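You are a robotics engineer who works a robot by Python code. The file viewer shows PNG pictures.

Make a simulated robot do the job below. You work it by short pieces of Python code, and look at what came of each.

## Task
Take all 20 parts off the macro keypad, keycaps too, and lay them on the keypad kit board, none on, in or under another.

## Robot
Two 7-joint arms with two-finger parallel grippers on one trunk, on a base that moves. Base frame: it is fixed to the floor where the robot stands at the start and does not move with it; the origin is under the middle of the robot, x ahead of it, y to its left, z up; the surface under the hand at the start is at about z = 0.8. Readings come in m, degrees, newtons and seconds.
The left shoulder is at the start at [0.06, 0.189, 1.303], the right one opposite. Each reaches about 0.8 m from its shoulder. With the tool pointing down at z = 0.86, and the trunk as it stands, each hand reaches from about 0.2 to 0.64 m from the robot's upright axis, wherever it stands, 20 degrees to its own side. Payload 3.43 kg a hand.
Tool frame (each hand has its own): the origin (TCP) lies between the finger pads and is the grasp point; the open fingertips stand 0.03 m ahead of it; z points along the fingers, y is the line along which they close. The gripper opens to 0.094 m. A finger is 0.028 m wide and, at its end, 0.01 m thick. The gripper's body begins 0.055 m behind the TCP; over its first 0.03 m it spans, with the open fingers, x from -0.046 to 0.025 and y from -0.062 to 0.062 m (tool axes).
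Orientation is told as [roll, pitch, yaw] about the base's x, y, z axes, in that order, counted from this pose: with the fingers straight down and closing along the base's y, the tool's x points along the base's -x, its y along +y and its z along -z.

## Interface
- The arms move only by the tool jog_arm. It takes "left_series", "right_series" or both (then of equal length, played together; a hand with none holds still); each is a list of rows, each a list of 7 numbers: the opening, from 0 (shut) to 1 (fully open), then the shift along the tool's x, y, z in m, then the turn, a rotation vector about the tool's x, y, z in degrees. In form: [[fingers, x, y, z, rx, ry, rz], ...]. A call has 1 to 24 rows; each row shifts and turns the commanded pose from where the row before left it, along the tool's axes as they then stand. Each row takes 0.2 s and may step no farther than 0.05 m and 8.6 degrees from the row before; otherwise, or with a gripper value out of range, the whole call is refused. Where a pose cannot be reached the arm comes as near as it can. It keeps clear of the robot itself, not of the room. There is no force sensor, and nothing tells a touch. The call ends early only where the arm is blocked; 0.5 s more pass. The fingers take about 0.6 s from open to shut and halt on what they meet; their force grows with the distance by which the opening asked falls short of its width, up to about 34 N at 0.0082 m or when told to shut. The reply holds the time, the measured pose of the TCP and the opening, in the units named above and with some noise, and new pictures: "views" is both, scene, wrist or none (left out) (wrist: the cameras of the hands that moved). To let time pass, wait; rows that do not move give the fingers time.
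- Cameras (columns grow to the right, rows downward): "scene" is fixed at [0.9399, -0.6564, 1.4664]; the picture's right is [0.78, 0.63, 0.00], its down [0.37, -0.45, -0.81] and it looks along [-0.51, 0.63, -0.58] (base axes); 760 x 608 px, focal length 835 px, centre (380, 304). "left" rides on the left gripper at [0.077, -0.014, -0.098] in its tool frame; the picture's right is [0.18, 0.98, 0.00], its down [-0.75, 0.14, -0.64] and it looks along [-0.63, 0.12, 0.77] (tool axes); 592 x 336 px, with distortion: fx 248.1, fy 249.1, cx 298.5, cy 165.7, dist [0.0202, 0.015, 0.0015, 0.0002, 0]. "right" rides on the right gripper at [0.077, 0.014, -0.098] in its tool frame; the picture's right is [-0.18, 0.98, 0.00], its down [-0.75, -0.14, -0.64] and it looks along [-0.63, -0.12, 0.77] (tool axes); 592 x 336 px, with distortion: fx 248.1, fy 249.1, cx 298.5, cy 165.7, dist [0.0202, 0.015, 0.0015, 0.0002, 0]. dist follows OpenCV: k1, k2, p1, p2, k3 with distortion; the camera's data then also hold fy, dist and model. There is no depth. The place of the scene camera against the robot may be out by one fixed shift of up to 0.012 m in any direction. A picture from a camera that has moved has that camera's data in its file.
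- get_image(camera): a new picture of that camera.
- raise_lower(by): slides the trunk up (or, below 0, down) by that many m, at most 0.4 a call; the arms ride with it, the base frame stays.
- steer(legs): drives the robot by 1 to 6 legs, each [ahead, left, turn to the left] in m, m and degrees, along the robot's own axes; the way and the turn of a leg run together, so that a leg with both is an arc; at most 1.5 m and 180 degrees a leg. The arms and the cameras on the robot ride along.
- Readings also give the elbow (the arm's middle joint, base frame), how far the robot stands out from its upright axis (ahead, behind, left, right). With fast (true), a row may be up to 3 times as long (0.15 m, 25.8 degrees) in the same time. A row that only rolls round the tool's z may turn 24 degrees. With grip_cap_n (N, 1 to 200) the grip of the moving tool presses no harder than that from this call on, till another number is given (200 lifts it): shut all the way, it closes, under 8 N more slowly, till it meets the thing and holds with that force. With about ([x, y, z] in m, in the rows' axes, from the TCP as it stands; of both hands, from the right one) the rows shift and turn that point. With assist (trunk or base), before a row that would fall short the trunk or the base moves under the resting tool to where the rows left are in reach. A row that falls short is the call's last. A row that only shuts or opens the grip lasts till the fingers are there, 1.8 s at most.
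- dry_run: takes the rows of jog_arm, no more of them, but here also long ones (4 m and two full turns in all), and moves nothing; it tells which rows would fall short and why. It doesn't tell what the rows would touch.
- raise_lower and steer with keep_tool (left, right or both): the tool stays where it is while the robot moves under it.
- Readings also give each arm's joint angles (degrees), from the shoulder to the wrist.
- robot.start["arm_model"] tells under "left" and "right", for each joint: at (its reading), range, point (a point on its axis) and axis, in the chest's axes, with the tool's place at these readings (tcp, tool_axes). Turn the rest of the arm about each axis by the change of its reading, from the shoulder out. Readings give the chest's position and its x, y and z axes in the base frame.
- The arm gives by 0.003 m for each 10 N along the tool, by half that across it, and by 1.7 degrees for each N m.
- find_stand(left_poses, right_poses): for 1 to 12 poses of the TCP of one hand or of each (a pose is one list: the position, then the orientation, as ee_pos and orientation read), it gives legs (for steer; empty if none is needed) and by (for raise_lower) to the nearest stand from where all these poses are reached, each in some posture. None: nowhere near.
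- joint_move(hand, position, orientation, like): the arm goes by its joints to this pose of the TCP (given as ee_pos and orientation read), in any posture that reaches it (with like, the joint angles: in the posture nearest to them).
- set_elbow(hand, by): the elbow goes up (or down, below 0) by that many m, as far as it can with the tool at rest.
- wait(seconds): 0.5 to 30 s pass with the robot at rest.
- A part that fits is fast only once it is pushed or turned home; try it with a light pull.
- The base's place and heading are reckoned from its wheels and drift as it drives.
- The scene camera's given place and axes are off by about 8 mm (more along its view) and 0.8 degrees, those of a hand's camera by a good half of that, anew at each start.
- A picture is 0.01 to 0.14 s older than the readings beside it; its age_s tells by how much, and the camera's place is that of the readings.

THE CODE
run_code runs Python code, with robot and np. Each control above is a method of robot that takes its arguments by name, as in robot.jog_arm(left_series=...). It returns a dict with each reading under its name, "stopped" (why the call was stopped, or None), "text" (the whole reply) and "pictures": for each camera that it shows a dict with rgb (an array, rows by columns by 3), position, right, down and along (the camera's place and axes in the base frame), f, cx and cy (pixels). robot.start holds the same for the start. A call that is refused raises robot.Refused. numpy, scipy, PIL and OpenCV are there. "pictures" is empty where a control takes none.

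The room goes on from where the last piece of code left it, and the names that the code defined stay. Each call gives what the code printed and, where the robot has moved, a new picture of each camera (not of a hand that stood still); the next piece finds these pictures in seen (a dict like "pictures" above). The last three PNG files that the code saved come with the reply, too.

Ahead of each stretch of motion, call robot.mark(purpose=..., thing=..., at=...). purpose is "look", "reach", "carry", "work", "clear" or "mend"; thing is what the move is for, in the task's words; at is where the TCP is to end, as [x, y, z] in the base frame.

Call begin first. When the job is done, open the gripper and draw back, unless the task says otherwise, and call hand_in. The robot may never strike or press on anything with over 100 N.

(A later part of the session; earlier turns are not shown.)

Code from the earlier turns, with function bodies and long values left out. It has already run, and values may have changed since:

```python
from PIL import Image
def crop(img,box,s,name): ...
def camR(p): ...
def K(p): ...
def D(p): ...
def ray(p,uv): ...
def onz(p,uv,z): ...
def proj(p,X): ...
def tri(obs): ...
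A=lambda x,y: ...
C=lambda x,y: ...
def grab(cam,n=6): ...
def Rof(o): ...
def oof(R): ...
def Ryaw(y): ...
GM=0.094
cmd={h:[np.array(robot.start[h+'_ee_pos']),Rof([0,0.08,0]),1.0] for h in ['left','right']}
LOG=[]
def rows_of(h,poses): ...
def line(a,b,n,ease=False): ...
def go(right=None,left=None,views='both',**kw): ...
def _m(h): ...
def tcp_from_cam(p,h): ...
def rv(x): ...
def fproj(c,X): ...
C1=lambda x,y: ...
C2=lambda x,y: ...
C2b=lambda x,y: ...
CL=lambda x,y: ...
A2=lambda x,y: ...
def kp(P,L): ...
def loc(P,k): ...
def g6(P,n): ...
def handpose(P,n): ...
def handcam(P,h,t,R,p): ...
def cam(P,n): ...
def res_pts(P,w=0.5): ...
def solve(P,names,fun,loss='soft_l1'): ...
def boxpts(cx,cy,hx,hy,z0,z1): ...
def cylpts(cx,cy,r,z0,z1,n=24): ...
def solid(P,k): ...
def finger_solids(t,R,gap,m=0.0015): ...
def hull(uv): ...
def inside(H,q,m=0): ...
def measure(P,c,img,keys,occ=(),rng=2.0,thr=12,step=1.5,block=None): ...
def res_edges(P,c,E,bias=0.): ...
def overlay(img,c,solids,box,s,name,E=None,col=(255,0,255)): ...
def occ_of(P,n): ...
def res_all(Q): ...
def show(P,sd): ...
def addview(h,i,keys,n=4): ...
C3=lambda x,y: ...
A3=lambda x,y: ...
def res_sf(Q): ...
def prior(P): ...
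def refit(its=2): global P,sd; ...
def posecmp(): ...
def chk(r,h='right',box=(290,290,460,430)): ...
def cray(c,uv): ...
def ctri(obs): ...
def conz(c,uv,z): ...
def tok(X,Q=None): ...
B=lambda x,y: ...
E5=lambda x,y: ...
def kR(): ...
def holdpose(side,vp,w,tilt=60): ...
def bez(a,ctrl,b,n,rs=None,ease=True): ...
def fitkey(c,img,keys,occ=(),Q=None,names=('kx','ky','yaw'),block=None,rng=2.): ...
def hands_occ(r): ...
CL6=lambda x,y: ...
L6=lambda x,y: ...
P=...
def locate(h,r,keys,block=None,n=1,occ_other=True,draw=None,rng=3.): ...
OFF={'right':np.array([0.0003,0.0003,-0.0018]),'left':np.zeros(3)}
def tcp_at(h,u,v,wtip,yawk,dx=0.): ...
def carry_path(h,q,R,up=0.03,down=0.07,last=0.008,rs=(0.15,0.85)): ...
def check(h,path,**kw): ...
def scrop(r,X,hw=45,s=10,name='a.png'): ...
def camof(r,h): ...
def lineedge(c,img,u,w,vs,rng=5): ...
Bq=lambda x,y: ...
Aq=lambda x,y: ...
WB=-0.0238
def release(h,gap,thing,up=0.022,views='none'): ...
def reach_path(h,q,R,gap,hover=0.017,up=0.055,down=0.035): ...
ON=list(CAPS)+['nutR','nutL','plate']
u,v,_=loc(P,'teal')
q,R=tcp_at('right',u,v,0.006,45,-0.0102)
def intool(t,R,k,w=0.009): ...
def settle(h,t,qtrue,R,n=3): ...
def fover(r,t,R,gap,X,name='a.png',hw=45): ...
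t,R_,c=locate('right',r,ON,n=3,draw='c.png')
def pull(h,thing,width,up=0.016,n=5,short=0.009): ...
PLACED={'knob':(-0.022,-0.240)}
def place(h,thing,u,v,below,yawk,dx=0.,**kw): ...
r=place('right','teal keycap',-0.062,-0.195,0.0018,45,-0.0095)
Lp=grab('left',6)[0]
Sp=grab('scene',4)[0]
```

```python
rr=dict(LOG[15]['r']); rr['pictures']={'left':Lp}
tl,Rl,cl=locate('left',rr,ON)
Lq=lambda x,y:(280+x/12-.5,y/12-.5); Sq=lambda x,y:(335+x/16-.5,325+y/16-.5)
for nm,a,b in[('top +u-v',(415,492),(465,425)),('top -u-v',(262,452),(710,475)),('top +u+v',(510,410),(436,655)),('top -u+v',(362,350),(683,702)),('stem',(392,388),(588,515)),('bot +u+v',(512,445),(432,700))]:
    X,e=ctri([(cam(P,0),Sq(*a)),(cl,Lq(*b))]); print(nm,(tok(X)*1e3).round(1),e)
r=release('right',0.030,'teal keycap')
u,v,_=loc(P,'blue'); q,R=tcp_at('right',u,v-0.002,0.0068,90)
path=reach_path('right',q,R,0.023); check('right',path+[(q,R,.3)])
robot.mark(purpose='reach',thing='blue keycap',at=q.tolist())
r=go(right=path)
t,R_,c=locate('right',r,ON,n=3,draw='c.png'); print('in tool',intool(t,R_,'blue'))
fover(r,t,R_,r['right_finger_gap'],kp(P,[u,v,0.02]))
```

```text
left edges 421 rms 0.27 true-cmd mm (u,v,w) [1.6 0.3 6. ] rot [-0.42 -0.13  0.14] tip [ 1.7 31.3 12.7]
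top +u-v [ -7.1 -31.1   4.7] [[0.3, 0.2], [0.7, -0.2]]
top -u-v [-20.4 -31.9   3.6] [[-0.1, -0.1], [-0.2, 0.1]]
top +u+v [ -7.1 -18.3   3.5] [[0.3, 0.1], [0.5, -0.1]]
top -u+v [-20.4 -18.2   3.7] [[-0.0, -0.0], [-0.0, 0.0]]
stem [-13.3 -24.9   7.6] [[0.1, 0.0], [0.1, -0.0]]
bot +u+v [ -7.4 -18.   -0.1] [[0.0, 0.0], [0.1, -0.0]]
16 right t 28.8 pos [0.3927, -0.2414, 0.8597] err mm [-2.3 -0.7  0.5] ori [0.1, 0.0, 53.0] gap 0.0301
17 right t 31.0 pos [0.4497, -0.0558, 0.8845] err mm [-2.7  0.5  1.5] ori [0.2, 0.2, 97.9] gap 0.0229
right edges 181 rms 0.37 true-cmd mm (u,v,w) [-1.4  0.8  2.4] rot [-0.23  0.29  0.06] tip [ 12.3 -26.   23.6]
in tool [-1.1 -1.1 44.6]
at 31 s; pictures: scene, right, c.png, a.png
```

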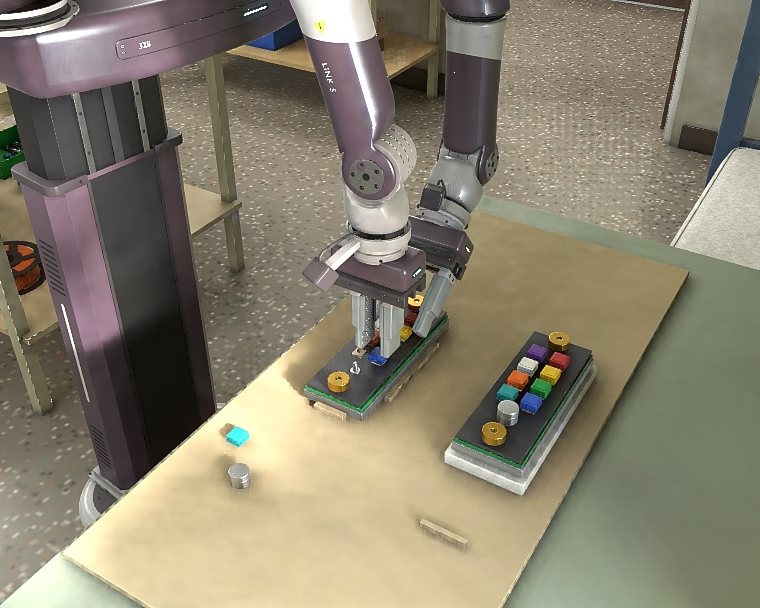

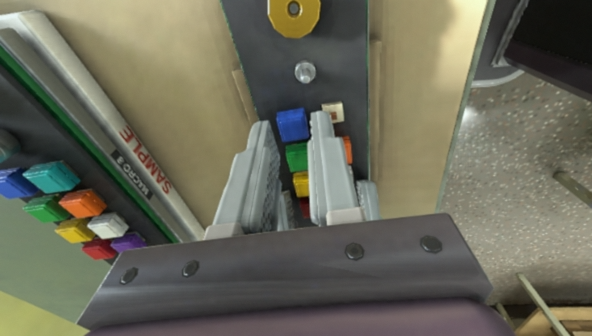

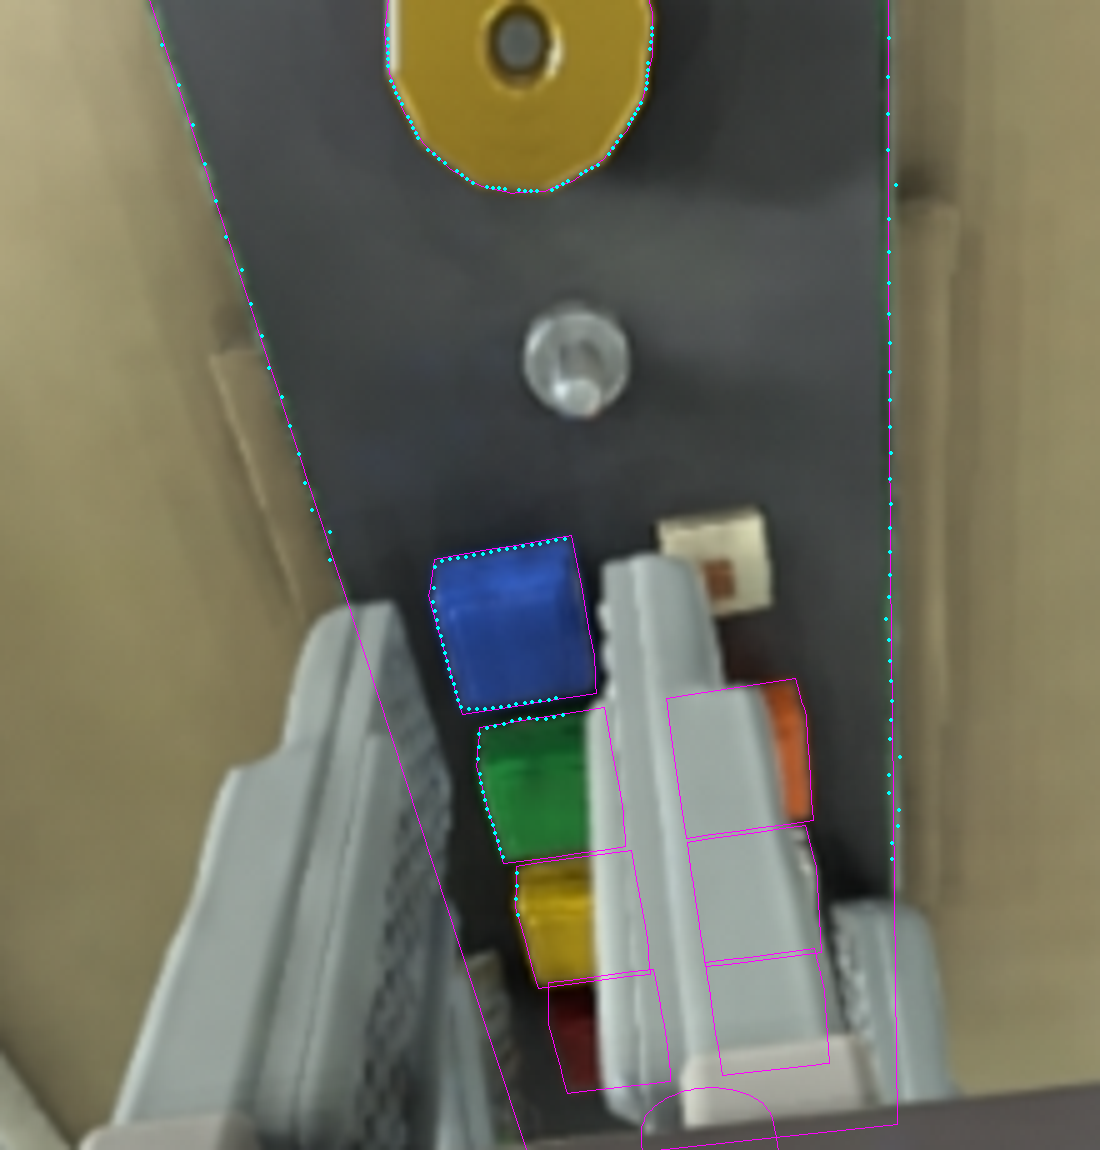

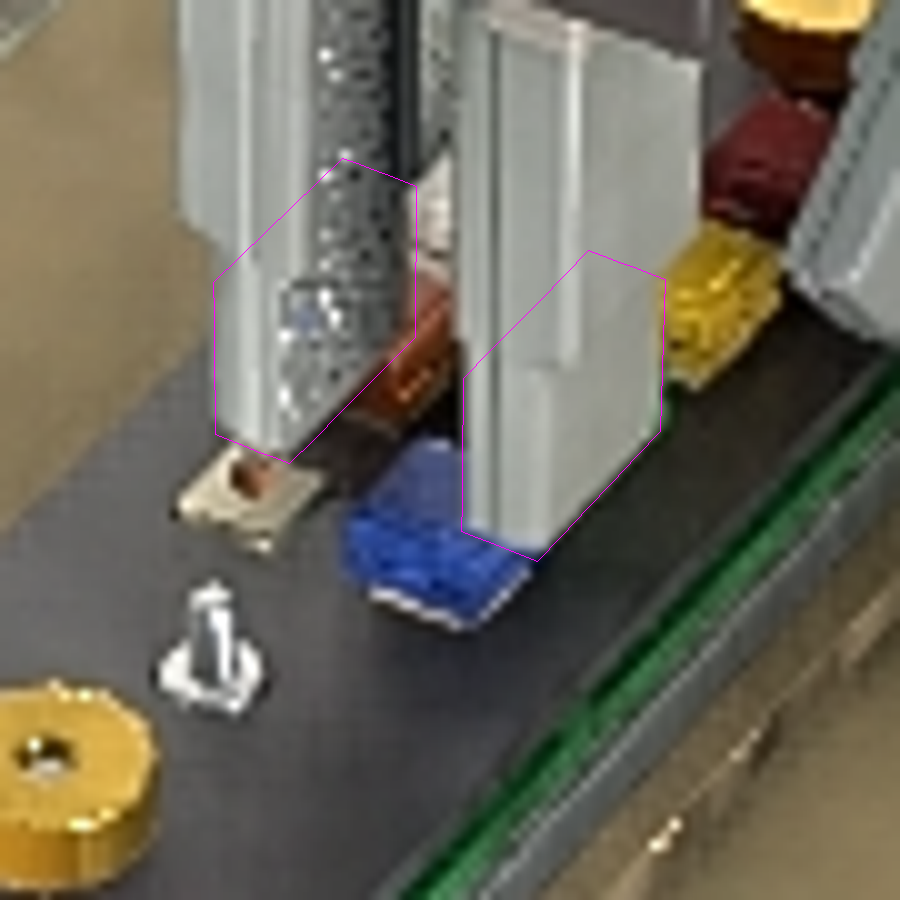

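```python
def descend(h,t,q,R,k=0.5,n=3):
    "q: commanded target with the usual offset; k of the measured sideways error is corrected"
    a=cmd[h]; e=(a[0]-t)-OFF[h]; q=q+np.array([k*e[0],k*e[1],0.3*e[2]])
    mid=(np.array([q[0],q[1],a[0][2]-0.35*(a[0][2]-q[2])]),R,a[2])
    return [mid]+line(mid,(q,R,a[2]),n-1)
r=go(right=descend('right',t,q,R))
t,R_,c=locate('right',r,ON); it=intool(t,R_,'blue'); print('in tool',it)
assert abs(it[1])<1.5 and it[2]>25
r=pull('right','blue keycap',0.018)
crop(r['pictures']['right']['rgb'],(190,20,410,240),4,'c.png'); scrop(r,kp(P,[u,v,0.02]))
```

```text
18 right t 31.9 pos [0.4515, -0.0568, 0.8689] err mm [-1.4 -0.   2.9] ori [0.3, 0.1, 97.9] gap 0.0229
right edges 166 rms 0.42 true-cmd mm (u,v,w) [-0.   0.1  3.5] rot [-0.4   0.35  0.07] tip [ 14.1 -27.3   7.7]
in tool [-2.4  0.7 28.7]
19 right t 34.0 pos [0.4509, -0.0561, 0.8839] err mm [-2.   0.7  1.9] ori [-0.1, 0.0, 97.9] gap 0.0173
at 34 s; pictures: scene, right, c.png, a.png
```

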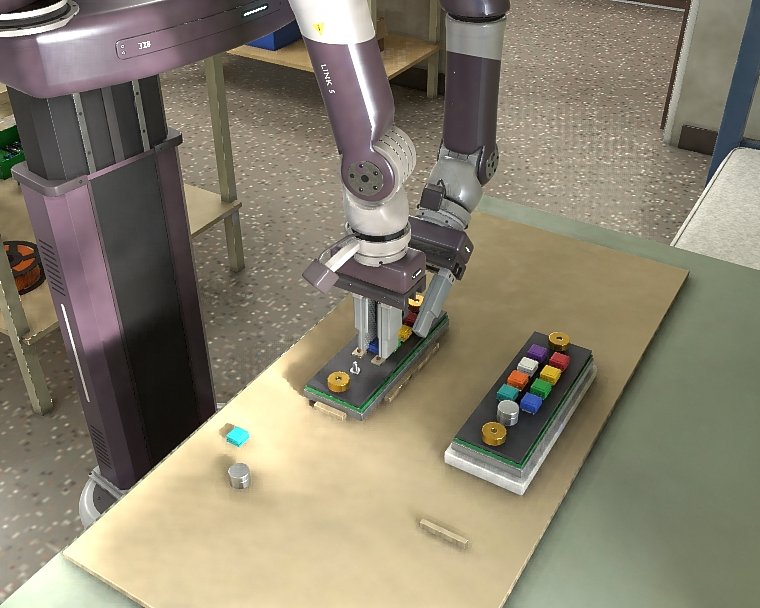

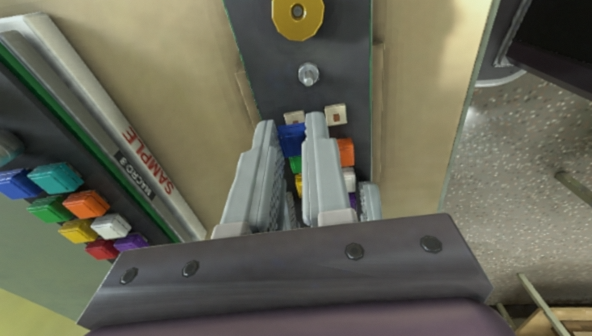

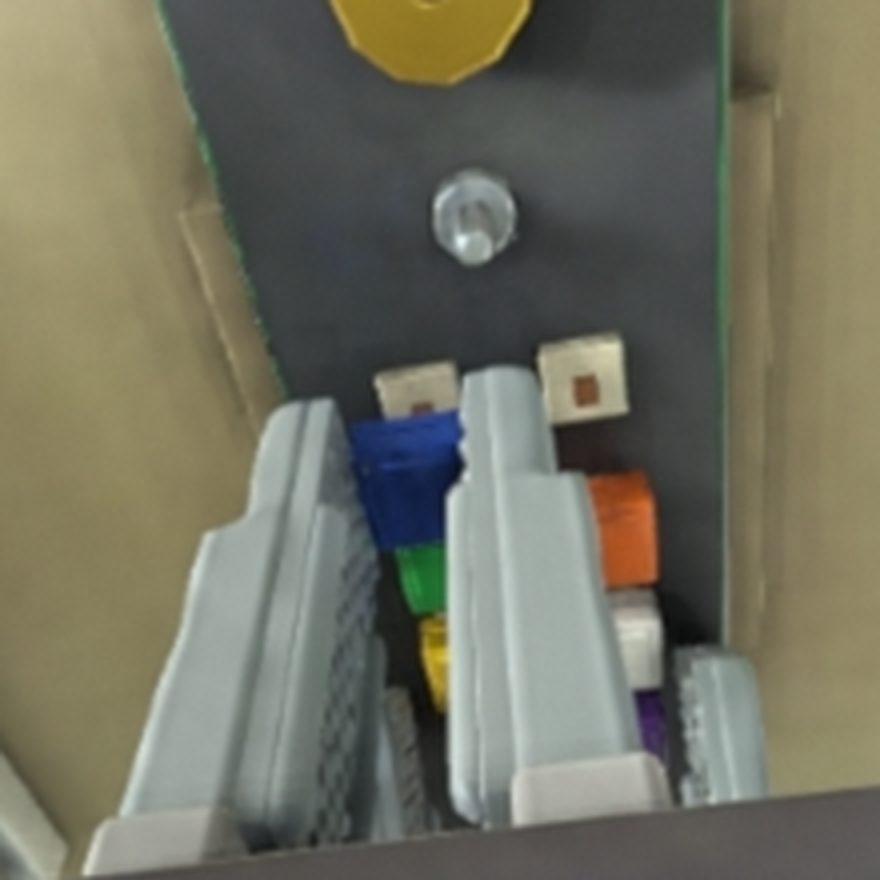

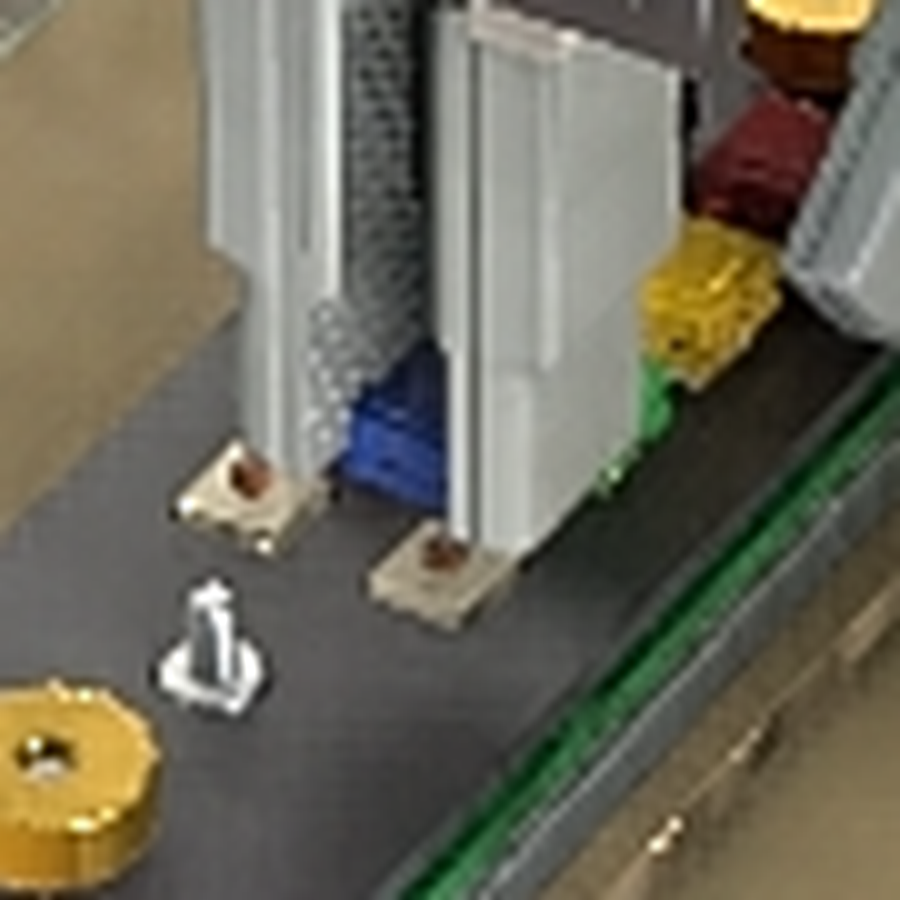

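```python
OFF['right']=np.array([0.0001,0.0,-0.0031]); ON.remove('blue')
P.update(sw=0.0068,sb=0.0005,st=0.0037)
ON+=['s_teal','s_blue']
r=place('right','blue keycap',-0.016,-0.195,0.003,90,-0.0024)
r=release('right',0.024,'blue keycap')
u,v,_=loc(P,'blue'); q,R=tcp_at('right',u,v-0.001,0.0,90)
path=reach_path('right',q,R,0.0168,hover=0.012,down=0.045); check('right',path+[(q,R,.2)])
robot.mark(purpose='reach',thing='switch of the blue key',at=q.tolist())
r=go(right=path)
t,R_,c=locate('right',r,ON,n=3,draw='c.png'); print('in tool',intool(t,R_,'blue',0.002))
fover(r,t,R_,r['right_finger_gap'],kp(P,[u,v,0.01]))
```

```text
20 right t 36.1 pos [0.4433, -0.2296, 0.8431] err mm [-2.9 -0.1  5.2] ori [-0.2, 0.0, 97.9] gap 0.0173
21 right t 37.8 pos [0.4446, -0.2304, 0.8625] err mm [-1.6 -0.9  2.6] ori [-0.2, 0.0, 97.9] gap 0.0235
22 right t 39.8 pos [0.4498, -0.0563, 0.8731] err mm [-2.1 -0.7  2.4] ori [0.2, -0.1, 97.9] gap 0.0174
right edges 194 rms 0.34 true-cmd mm (u,v,w) [-0.6 -0.2  3.4] rot [0.01 0.24 0.1 ] tip [ 12.8 -26.1  12.3]
in tool [-1.1 -0.6 40.3]
at 40 s; pictures: scene, right, c.png, a.png
```

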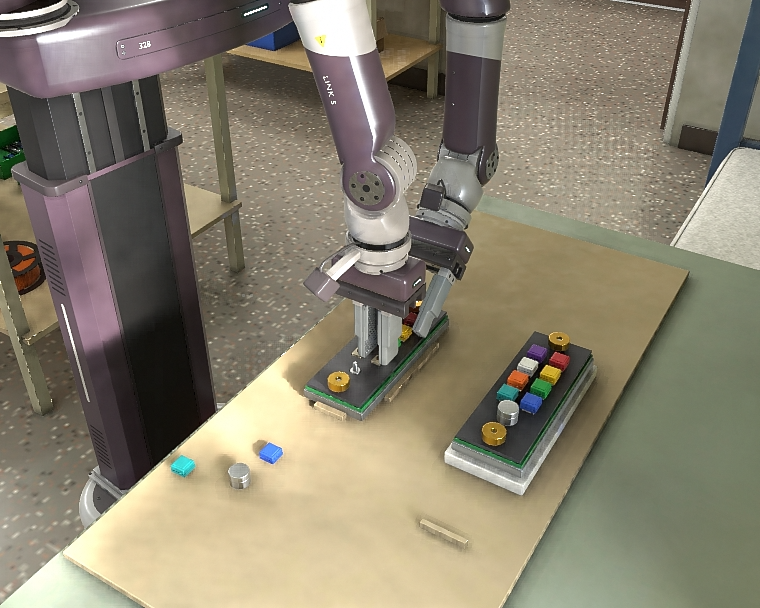

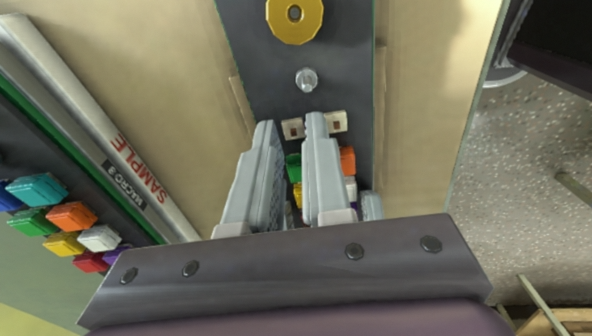

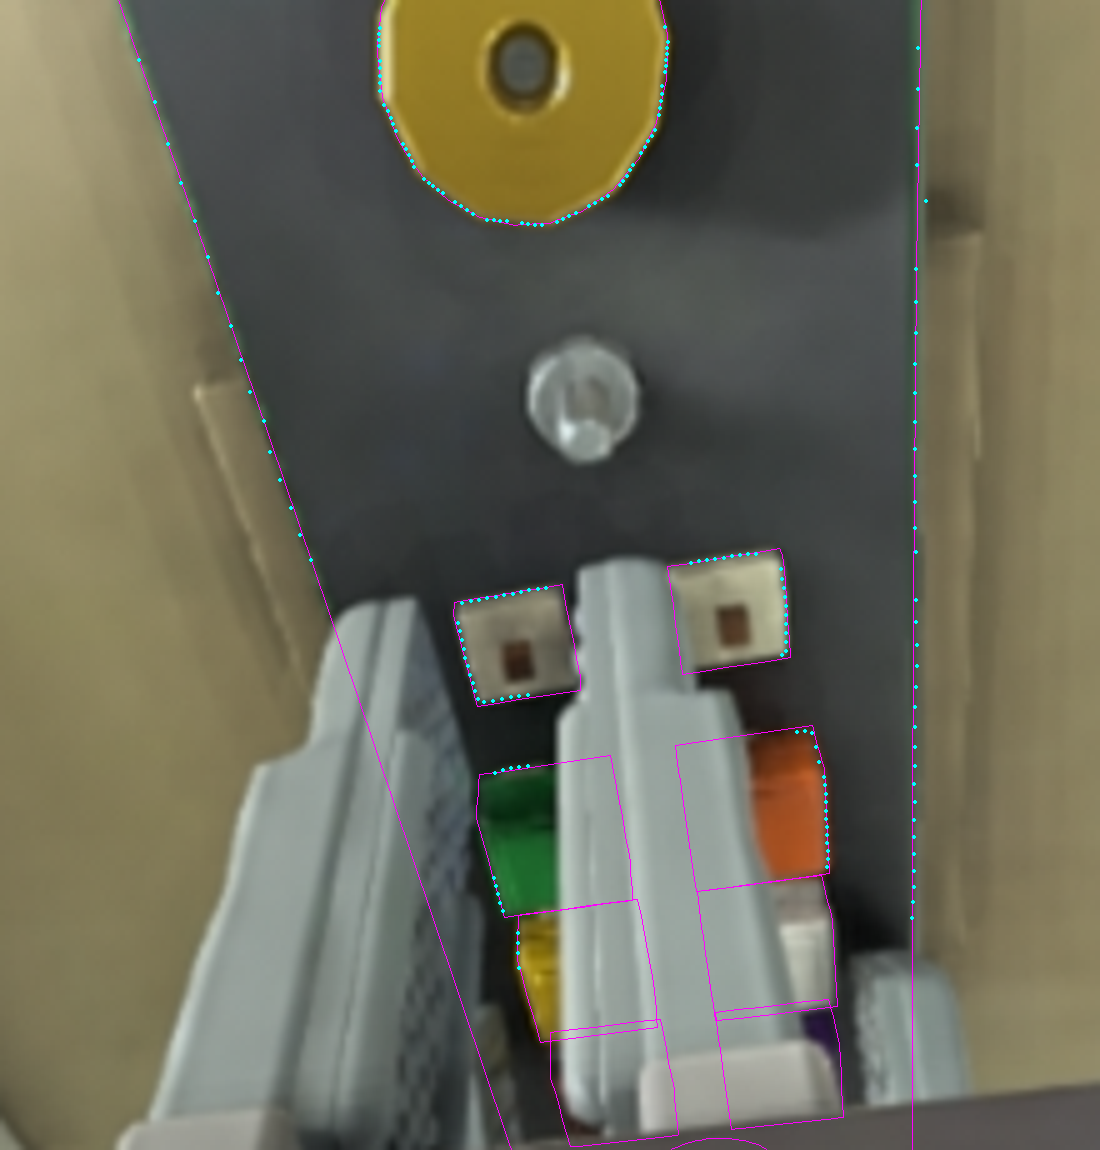

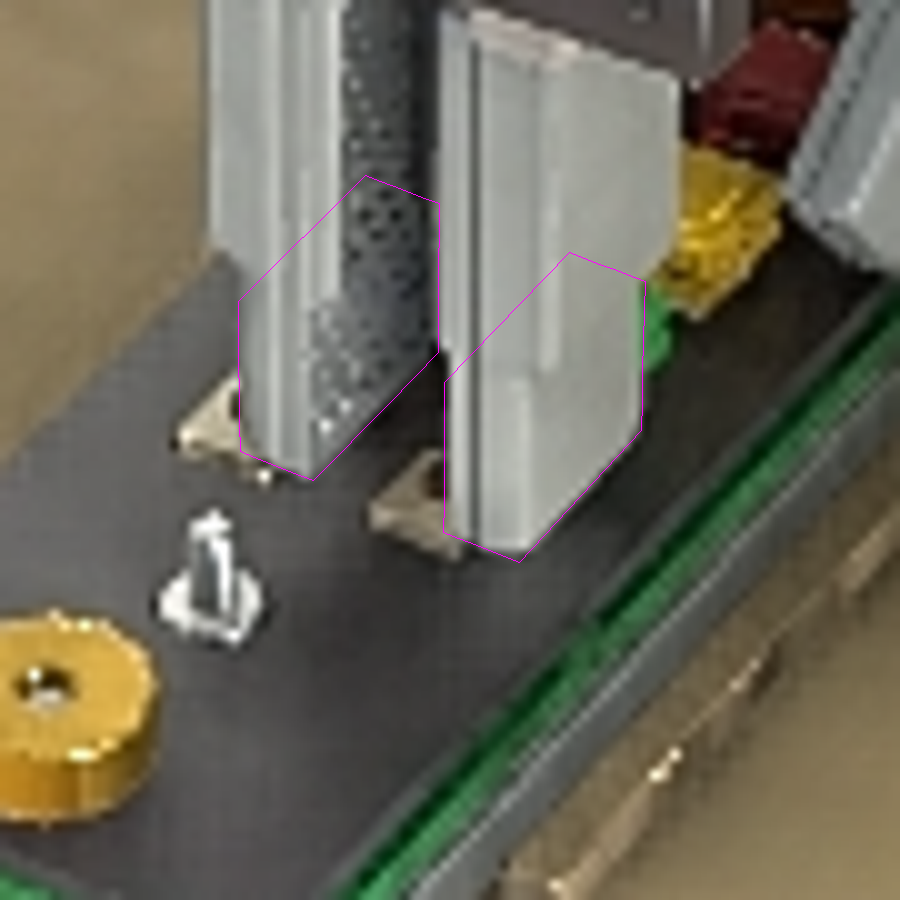

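```python
ims=[]
for i in (17,19,20,22):
    ims.append(Image.fromarray(LOG[i]['r']['pictures']['scene']['rgb']).crop((150,390,310,510)).resize((640,480),Image.LANCZOS))
M=Image.new('RGB',(1280,960))
for j,im in enumerate(ims): M.paste(im,((j%2)*640,(j//2)*480))
M.save('a.png')
crop(LOG[20]['r']['pictures']['right']['rgb'],(0,0,592,336),2.5,'b.png')
for nm,uv in [('teal before',(237,435)),('teal now',(183,465)),('blue',(271,452)),('knob',(239,471))]:
    print(nm,(tok(conz(cam(P,0),uv,P['kz']+WB+(0.015 if nm=='knob' else 0.008)))*1e3).round(1))
print(LOG[20]['r']['text']);print(LOG[21]['r']['text'])
s2=robot.get_image(camera='scene')['pictures']['scene']['rgb']; crop(s2,(150,420,290,500),9,'c.png')
```

```text
teal before [ -62.  -192.3  -15.8]
teal now [ -81.8 -255.   -15.8]
blue [ -15.8 -193.2  -15.8]
knob [ -22.8 -236.1   -8.8]
time_s: 36.1
left_ee_pos: [0.428, 0.022, 0.8625]
left_orientation: [-0.2, 50.6, 97.8]
left_finger_gap: 0.0552
left_joint angles: [-1.6, 80.8, 18.8, 79.8, 99.4, 50.5, 0.5]
left_elbow: [0.3657, 0.1803, 1.2648]
right_ee_pos: [0.4433, -0.2296, 0.8431]
right_orientation: [-0.2, 0.0, 97.9]
right_finger_gap: 0.0173
right_joint angles: [6.1, 67.1, 30.3, 71.4, 0.1, 11.1, -104.1]
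right_elbow: [0.3586, -0.2227, 1.3038]
right joints allow a turn about the tool's z of: [270.0, -70.0]
trunk travel left (down, up): [-0.875, 0.115]
robot x, y, heading: [-0.0027, 0.0018, 0.0]
stands out: [0.496, 0.23, 0.256, 0.335]
chest position: [0.0014, -0.0003, 1.2984]
chest axes: [[1.0, -0.0001, -0.0008], [0.0001, 1.0, 0.0002], [0.0008, -0.0002, 1.0]]
time_s: 37.8
left_ee_pos: [0.4279, 0.0227, 0.8622]
left_orientation: [-0.1, 50.6, 97.8]
left_finger_gap: 0.0552
left_joint angles: [-1.6, 80.8, 18.8, 79.8, 99.4, 50.5, 0.5]
left_elbow: [0.3657, 0.1803, 1.2648]
right_ee_pos: [0.4446, -0.2304, 0.8625]
right_orientation: [-0.2, 0.0, 97.9]
right_finger_gap: 0.0235
right_joint angles: [6.2, 62.9, 31.0, 74.7, 0.1, 11.1, -104.2]
right_elbow: [0.3581, -0.2221, 1.3266]
right joints allow a turn about the tool's z of: [270.0, -70.0]
trunk travel left (down, up): [-0.875, 0.115]
robot x, y, heading: [-0.0027, 0.0018, 0.0]
stands out: [0.495, 0.23, 0.256, 0.335]
chest position: [0.0017, -0.0005, 1.2983]
chest axes: [[1.0, 0.0, -0.001], [0.0, 1.0, 0.0004], [0.001, -0.0004, 1.0]]
at 40 s; pictures: a.png, b.png, c.png
```

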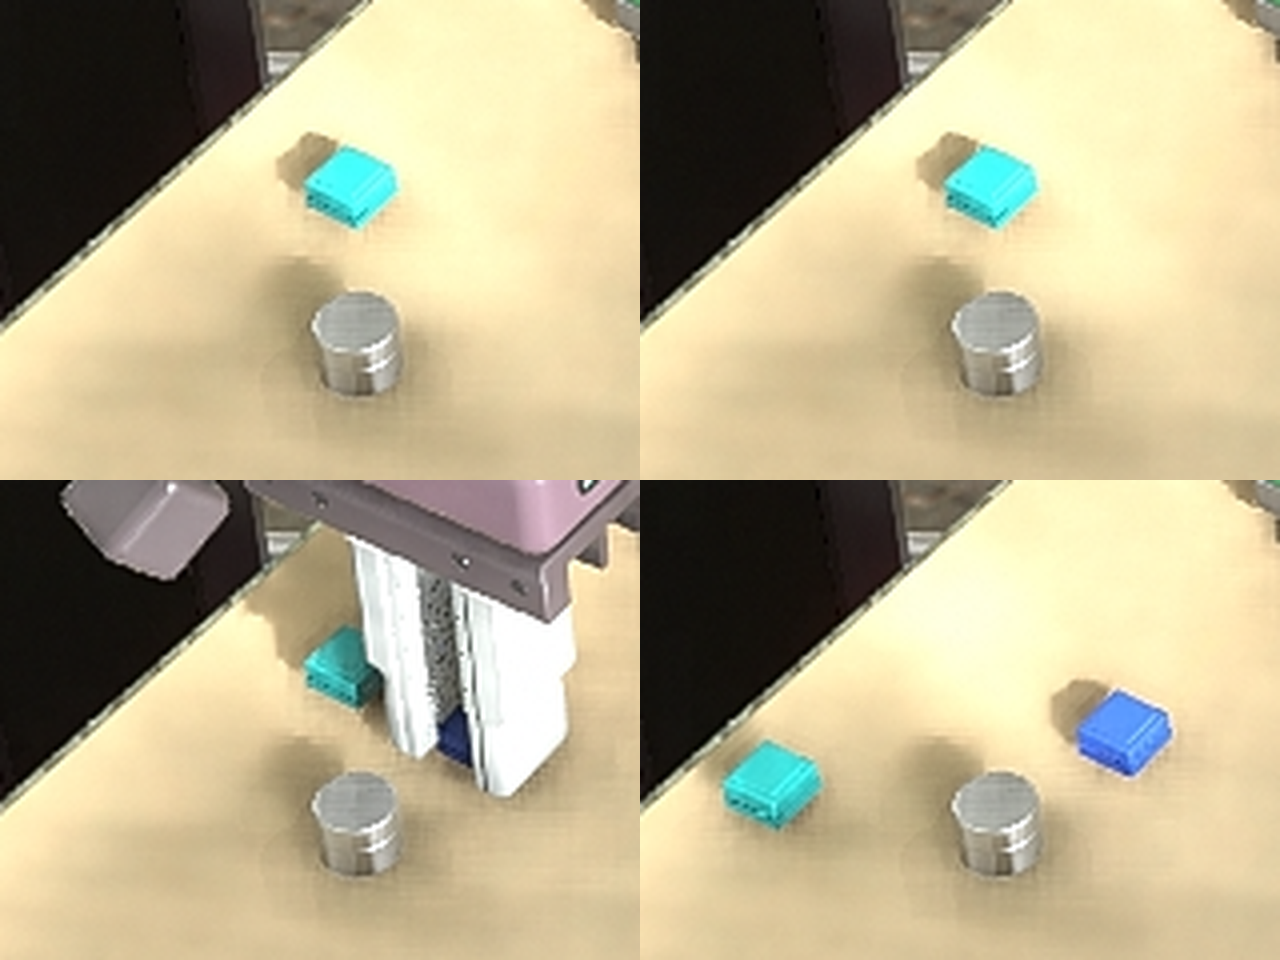

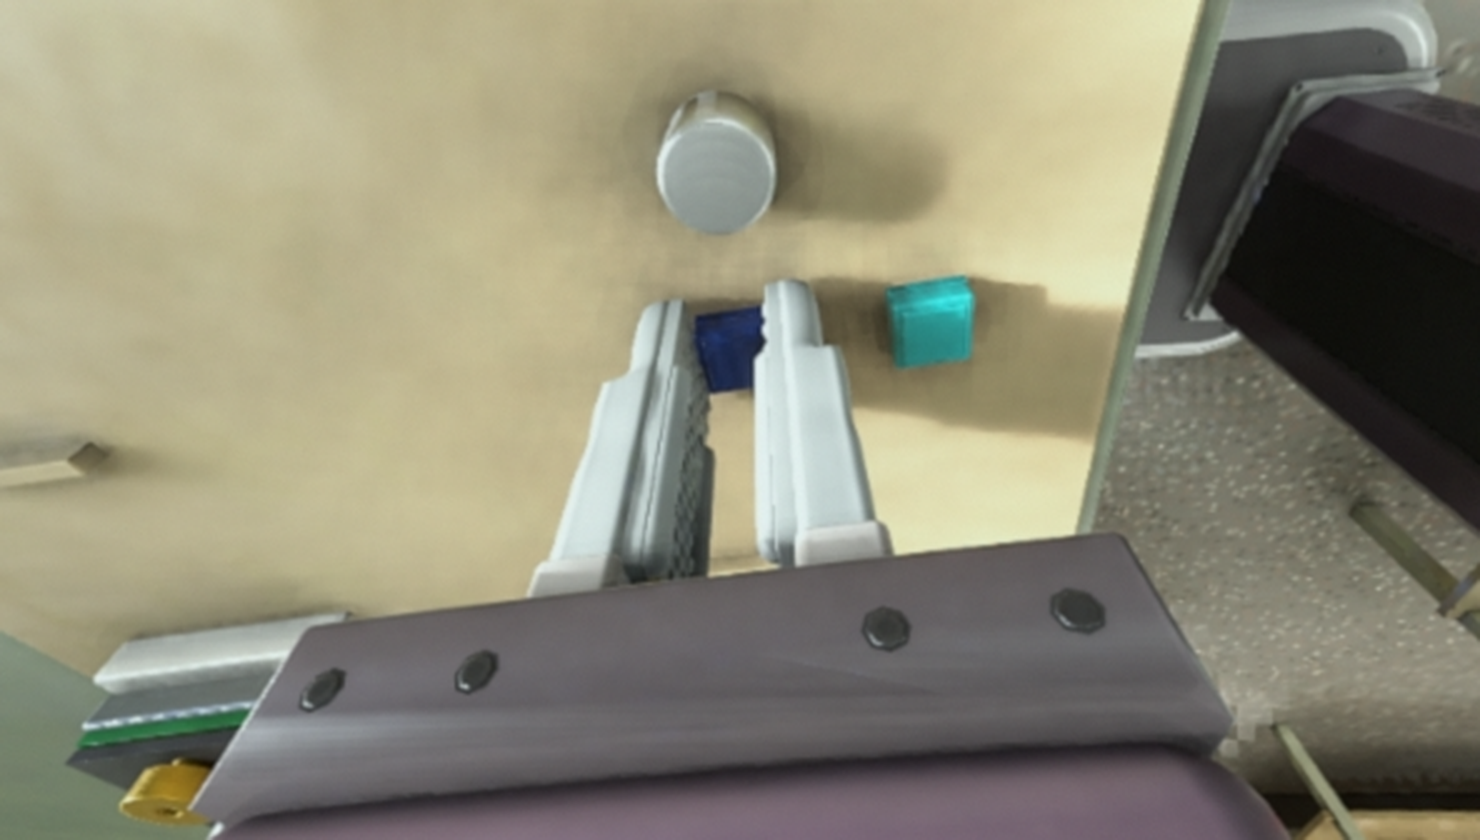

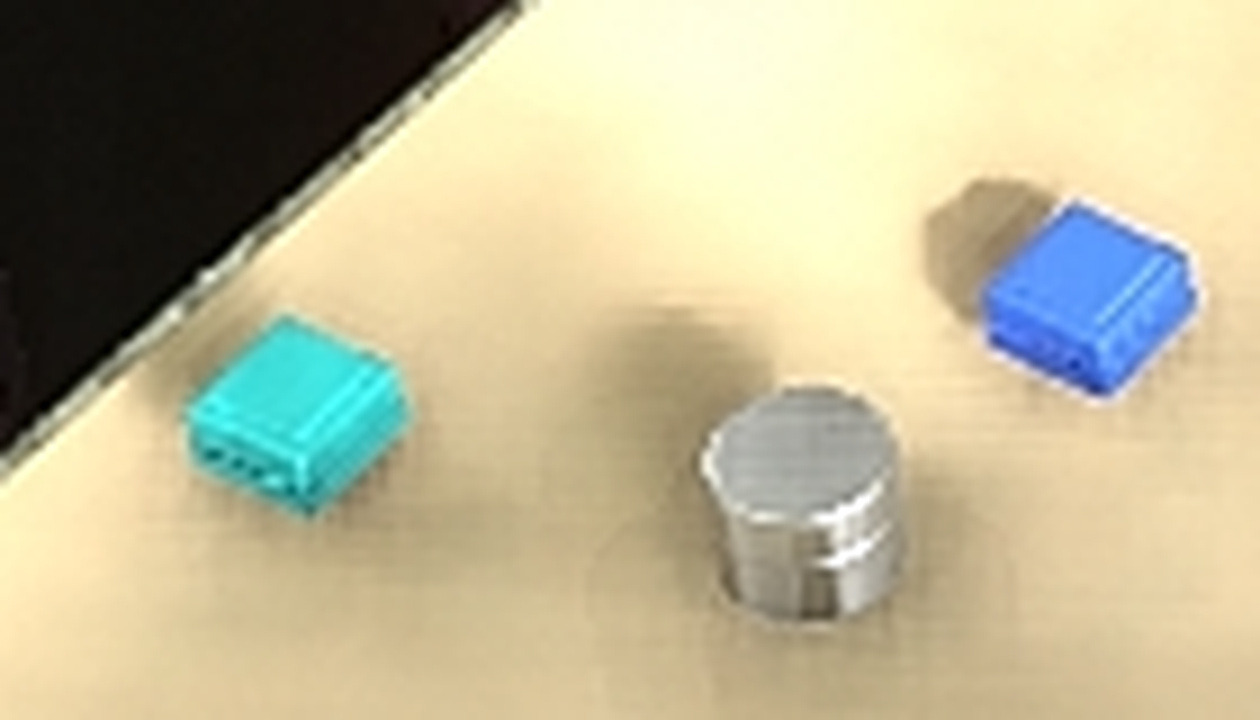

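```python
PLACED['teal keycap']=(-0.082,-0.258)
r=go(right=descend('right',t,q,R,k=0.3))
t,R_,c=locate('right',r,ON,n=3,draw='c.png'); print('in tool',intool(t,R_,'blue',0.002))
fover(r,t,R_,r['right_finger_gap'],kp(P,[u,v,0.01]))
crop(grab('left')[0]['rgb'],(220,0,420,130),6,'b.png')
```

```text
23 right t 40.6 pos [0.4488, -0.0559, 0.8646] err mm [-3.2 -0.3  6. ] ori [0.0, -0.1, 97.8] gap 0.0174
right edges 184 rms 0.35 true-cmd mm (u,v,w) [-1.  -0.5  6.2] rot [-0.1   0.07  0.17] tip [ 12.5 -26.4   3.1]
in tool [-1.5 -0.8 31.1]
at 41 s; pictures: scene, right, c.png, a.png, b.png
```

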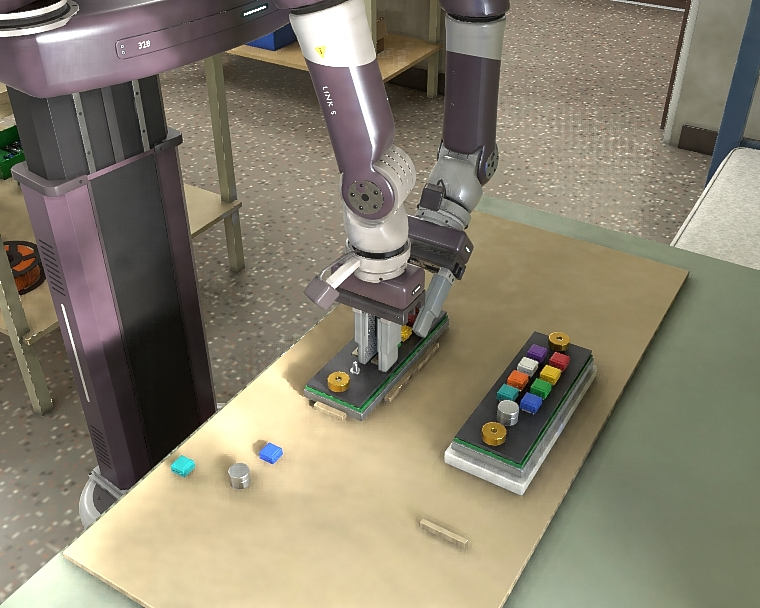

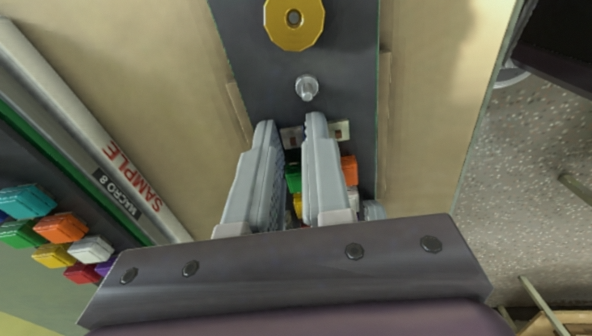

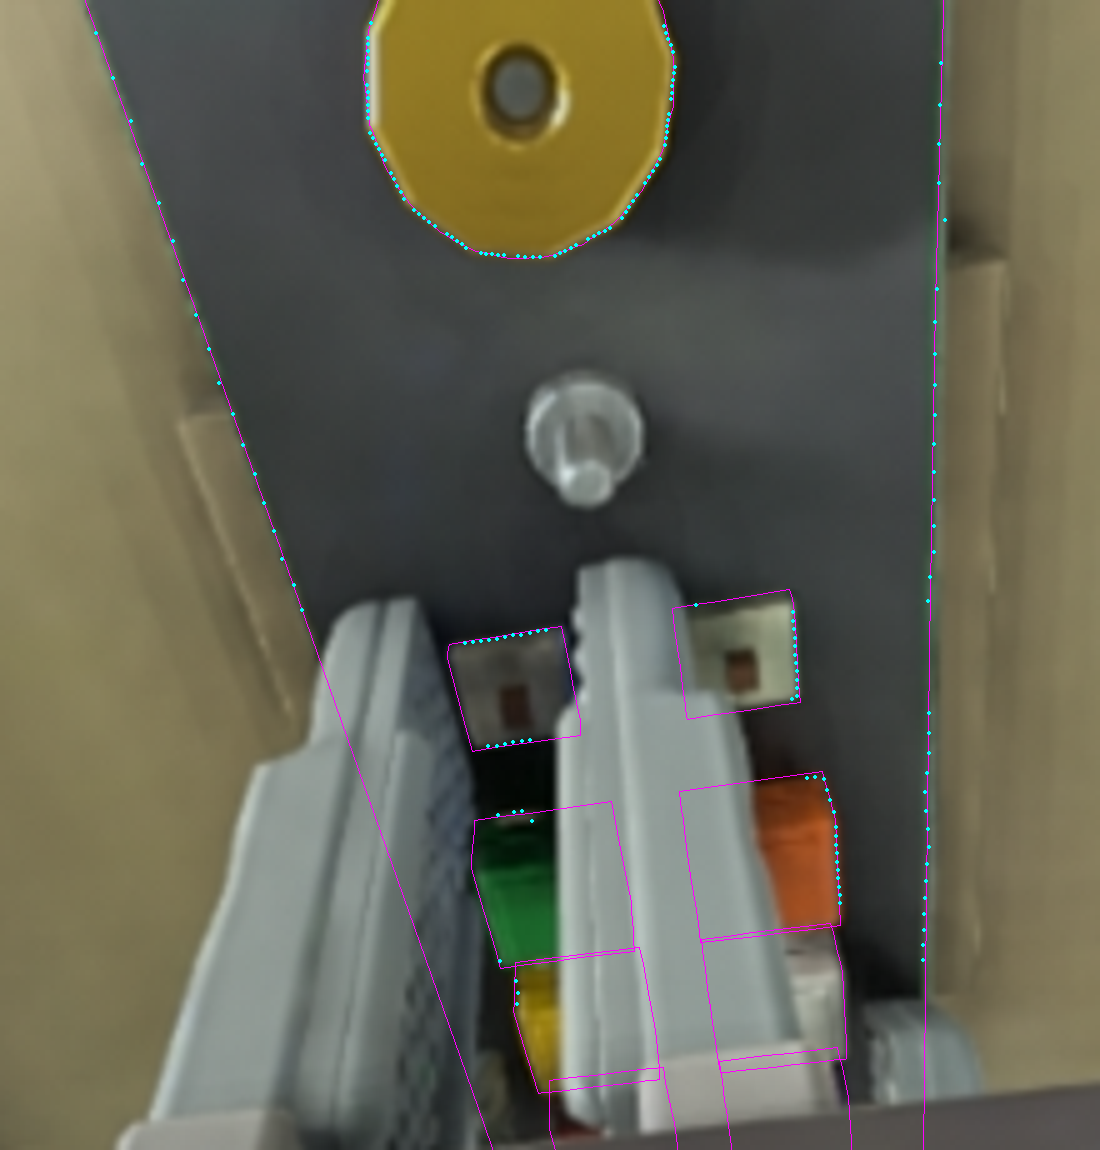

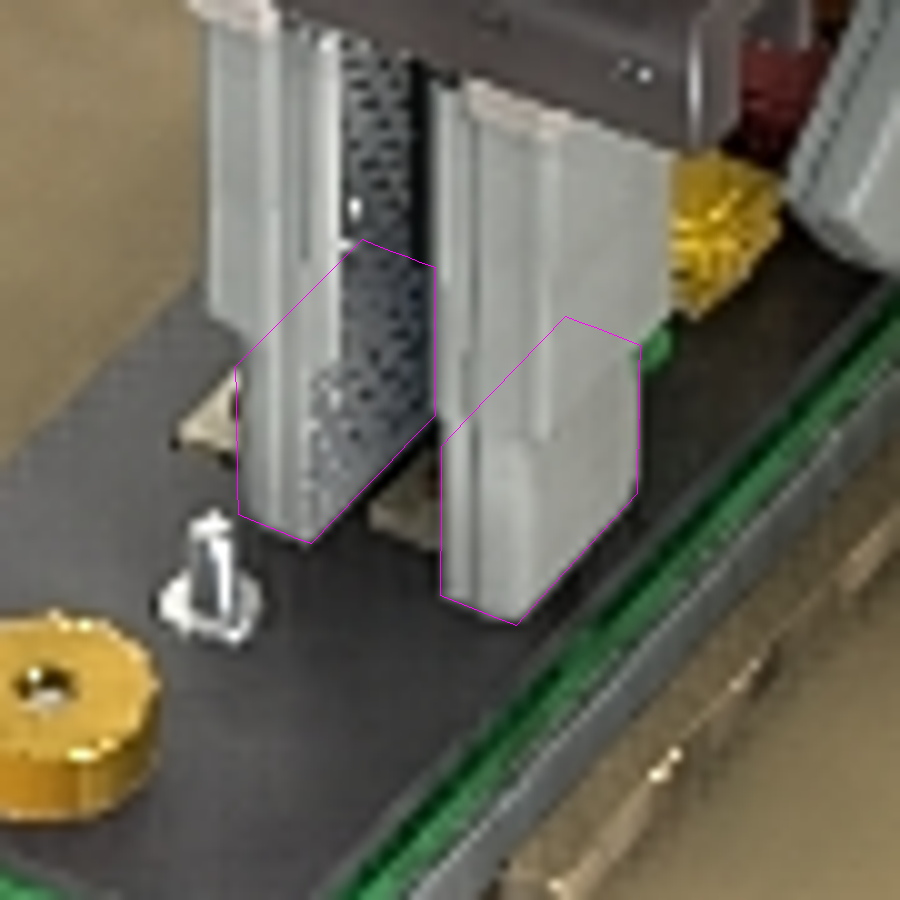

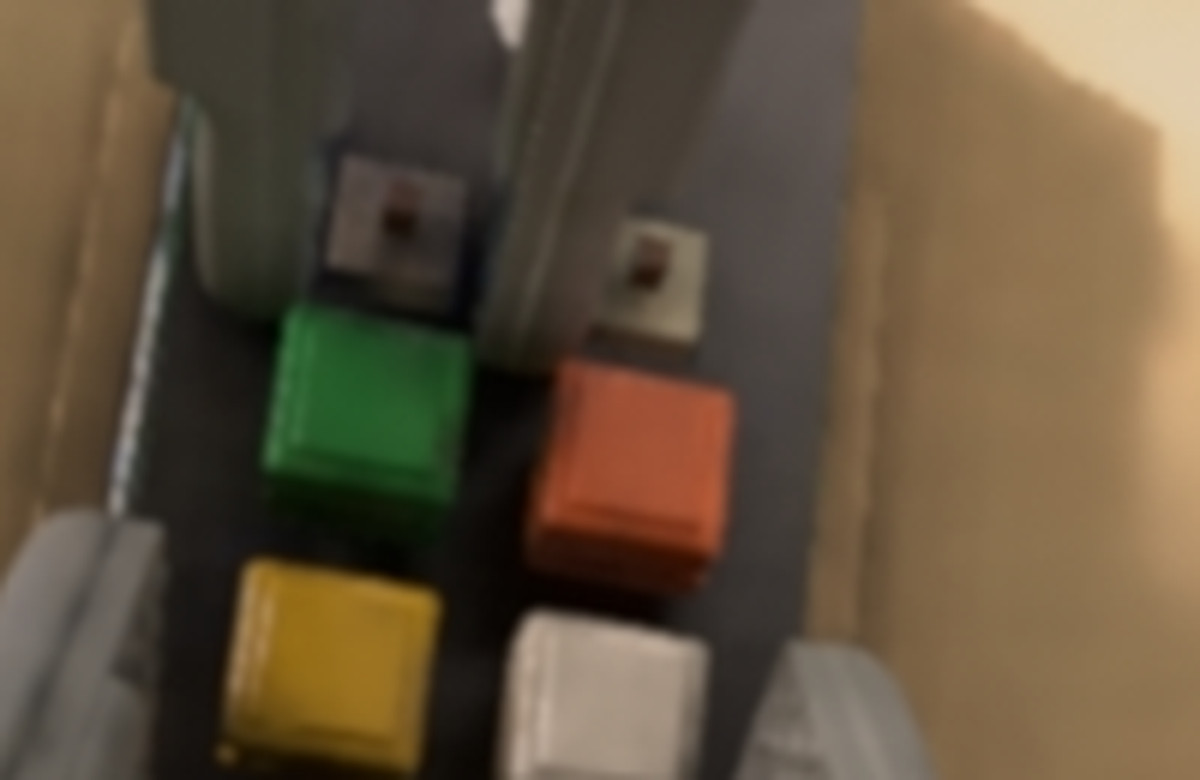

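```python
p,R,g=cmd['right']; du=kR()@[0.0013,0,0]
robot.mark(purpose='mend',thing='switch of the blue key: seat the fingertips beside it',at=(p+du).tolist())
r=go(right=[(p+du+[0,0,0.0035],R,g),(p+du+[0,0,0.003],R,g),(p+du,R,g)])
t,R_,c=locate('right',r,ON,n=3,draw='c.png'); print('in tool',intool(t,R_,'blue',0.002))
fover(r,t,R_,r['right_finger_gap'],kp(P,[u,v,0.01]))
crop(grab('left')[0]['rgb'],(220,0,420,130),6,'b.png')
```

```text
24 right t 41.5 pos [0.4523, -0.0549, 0.8626] err mm [-1.   0.5  4. ] ori [0.0, -0.1, 97.8] gap 0.0174
right edges 192 rms 0.43 true-cmd mm (u,v,w) [-0.7  0.3  6. ] rot [ 0.04 -0.06  0.16] tip [ 14.2 -25.5   2.8]
in tool [-0.6  0.9 30.8]
at 42 s; pictures: scene, c.png, a.png, b.png
```

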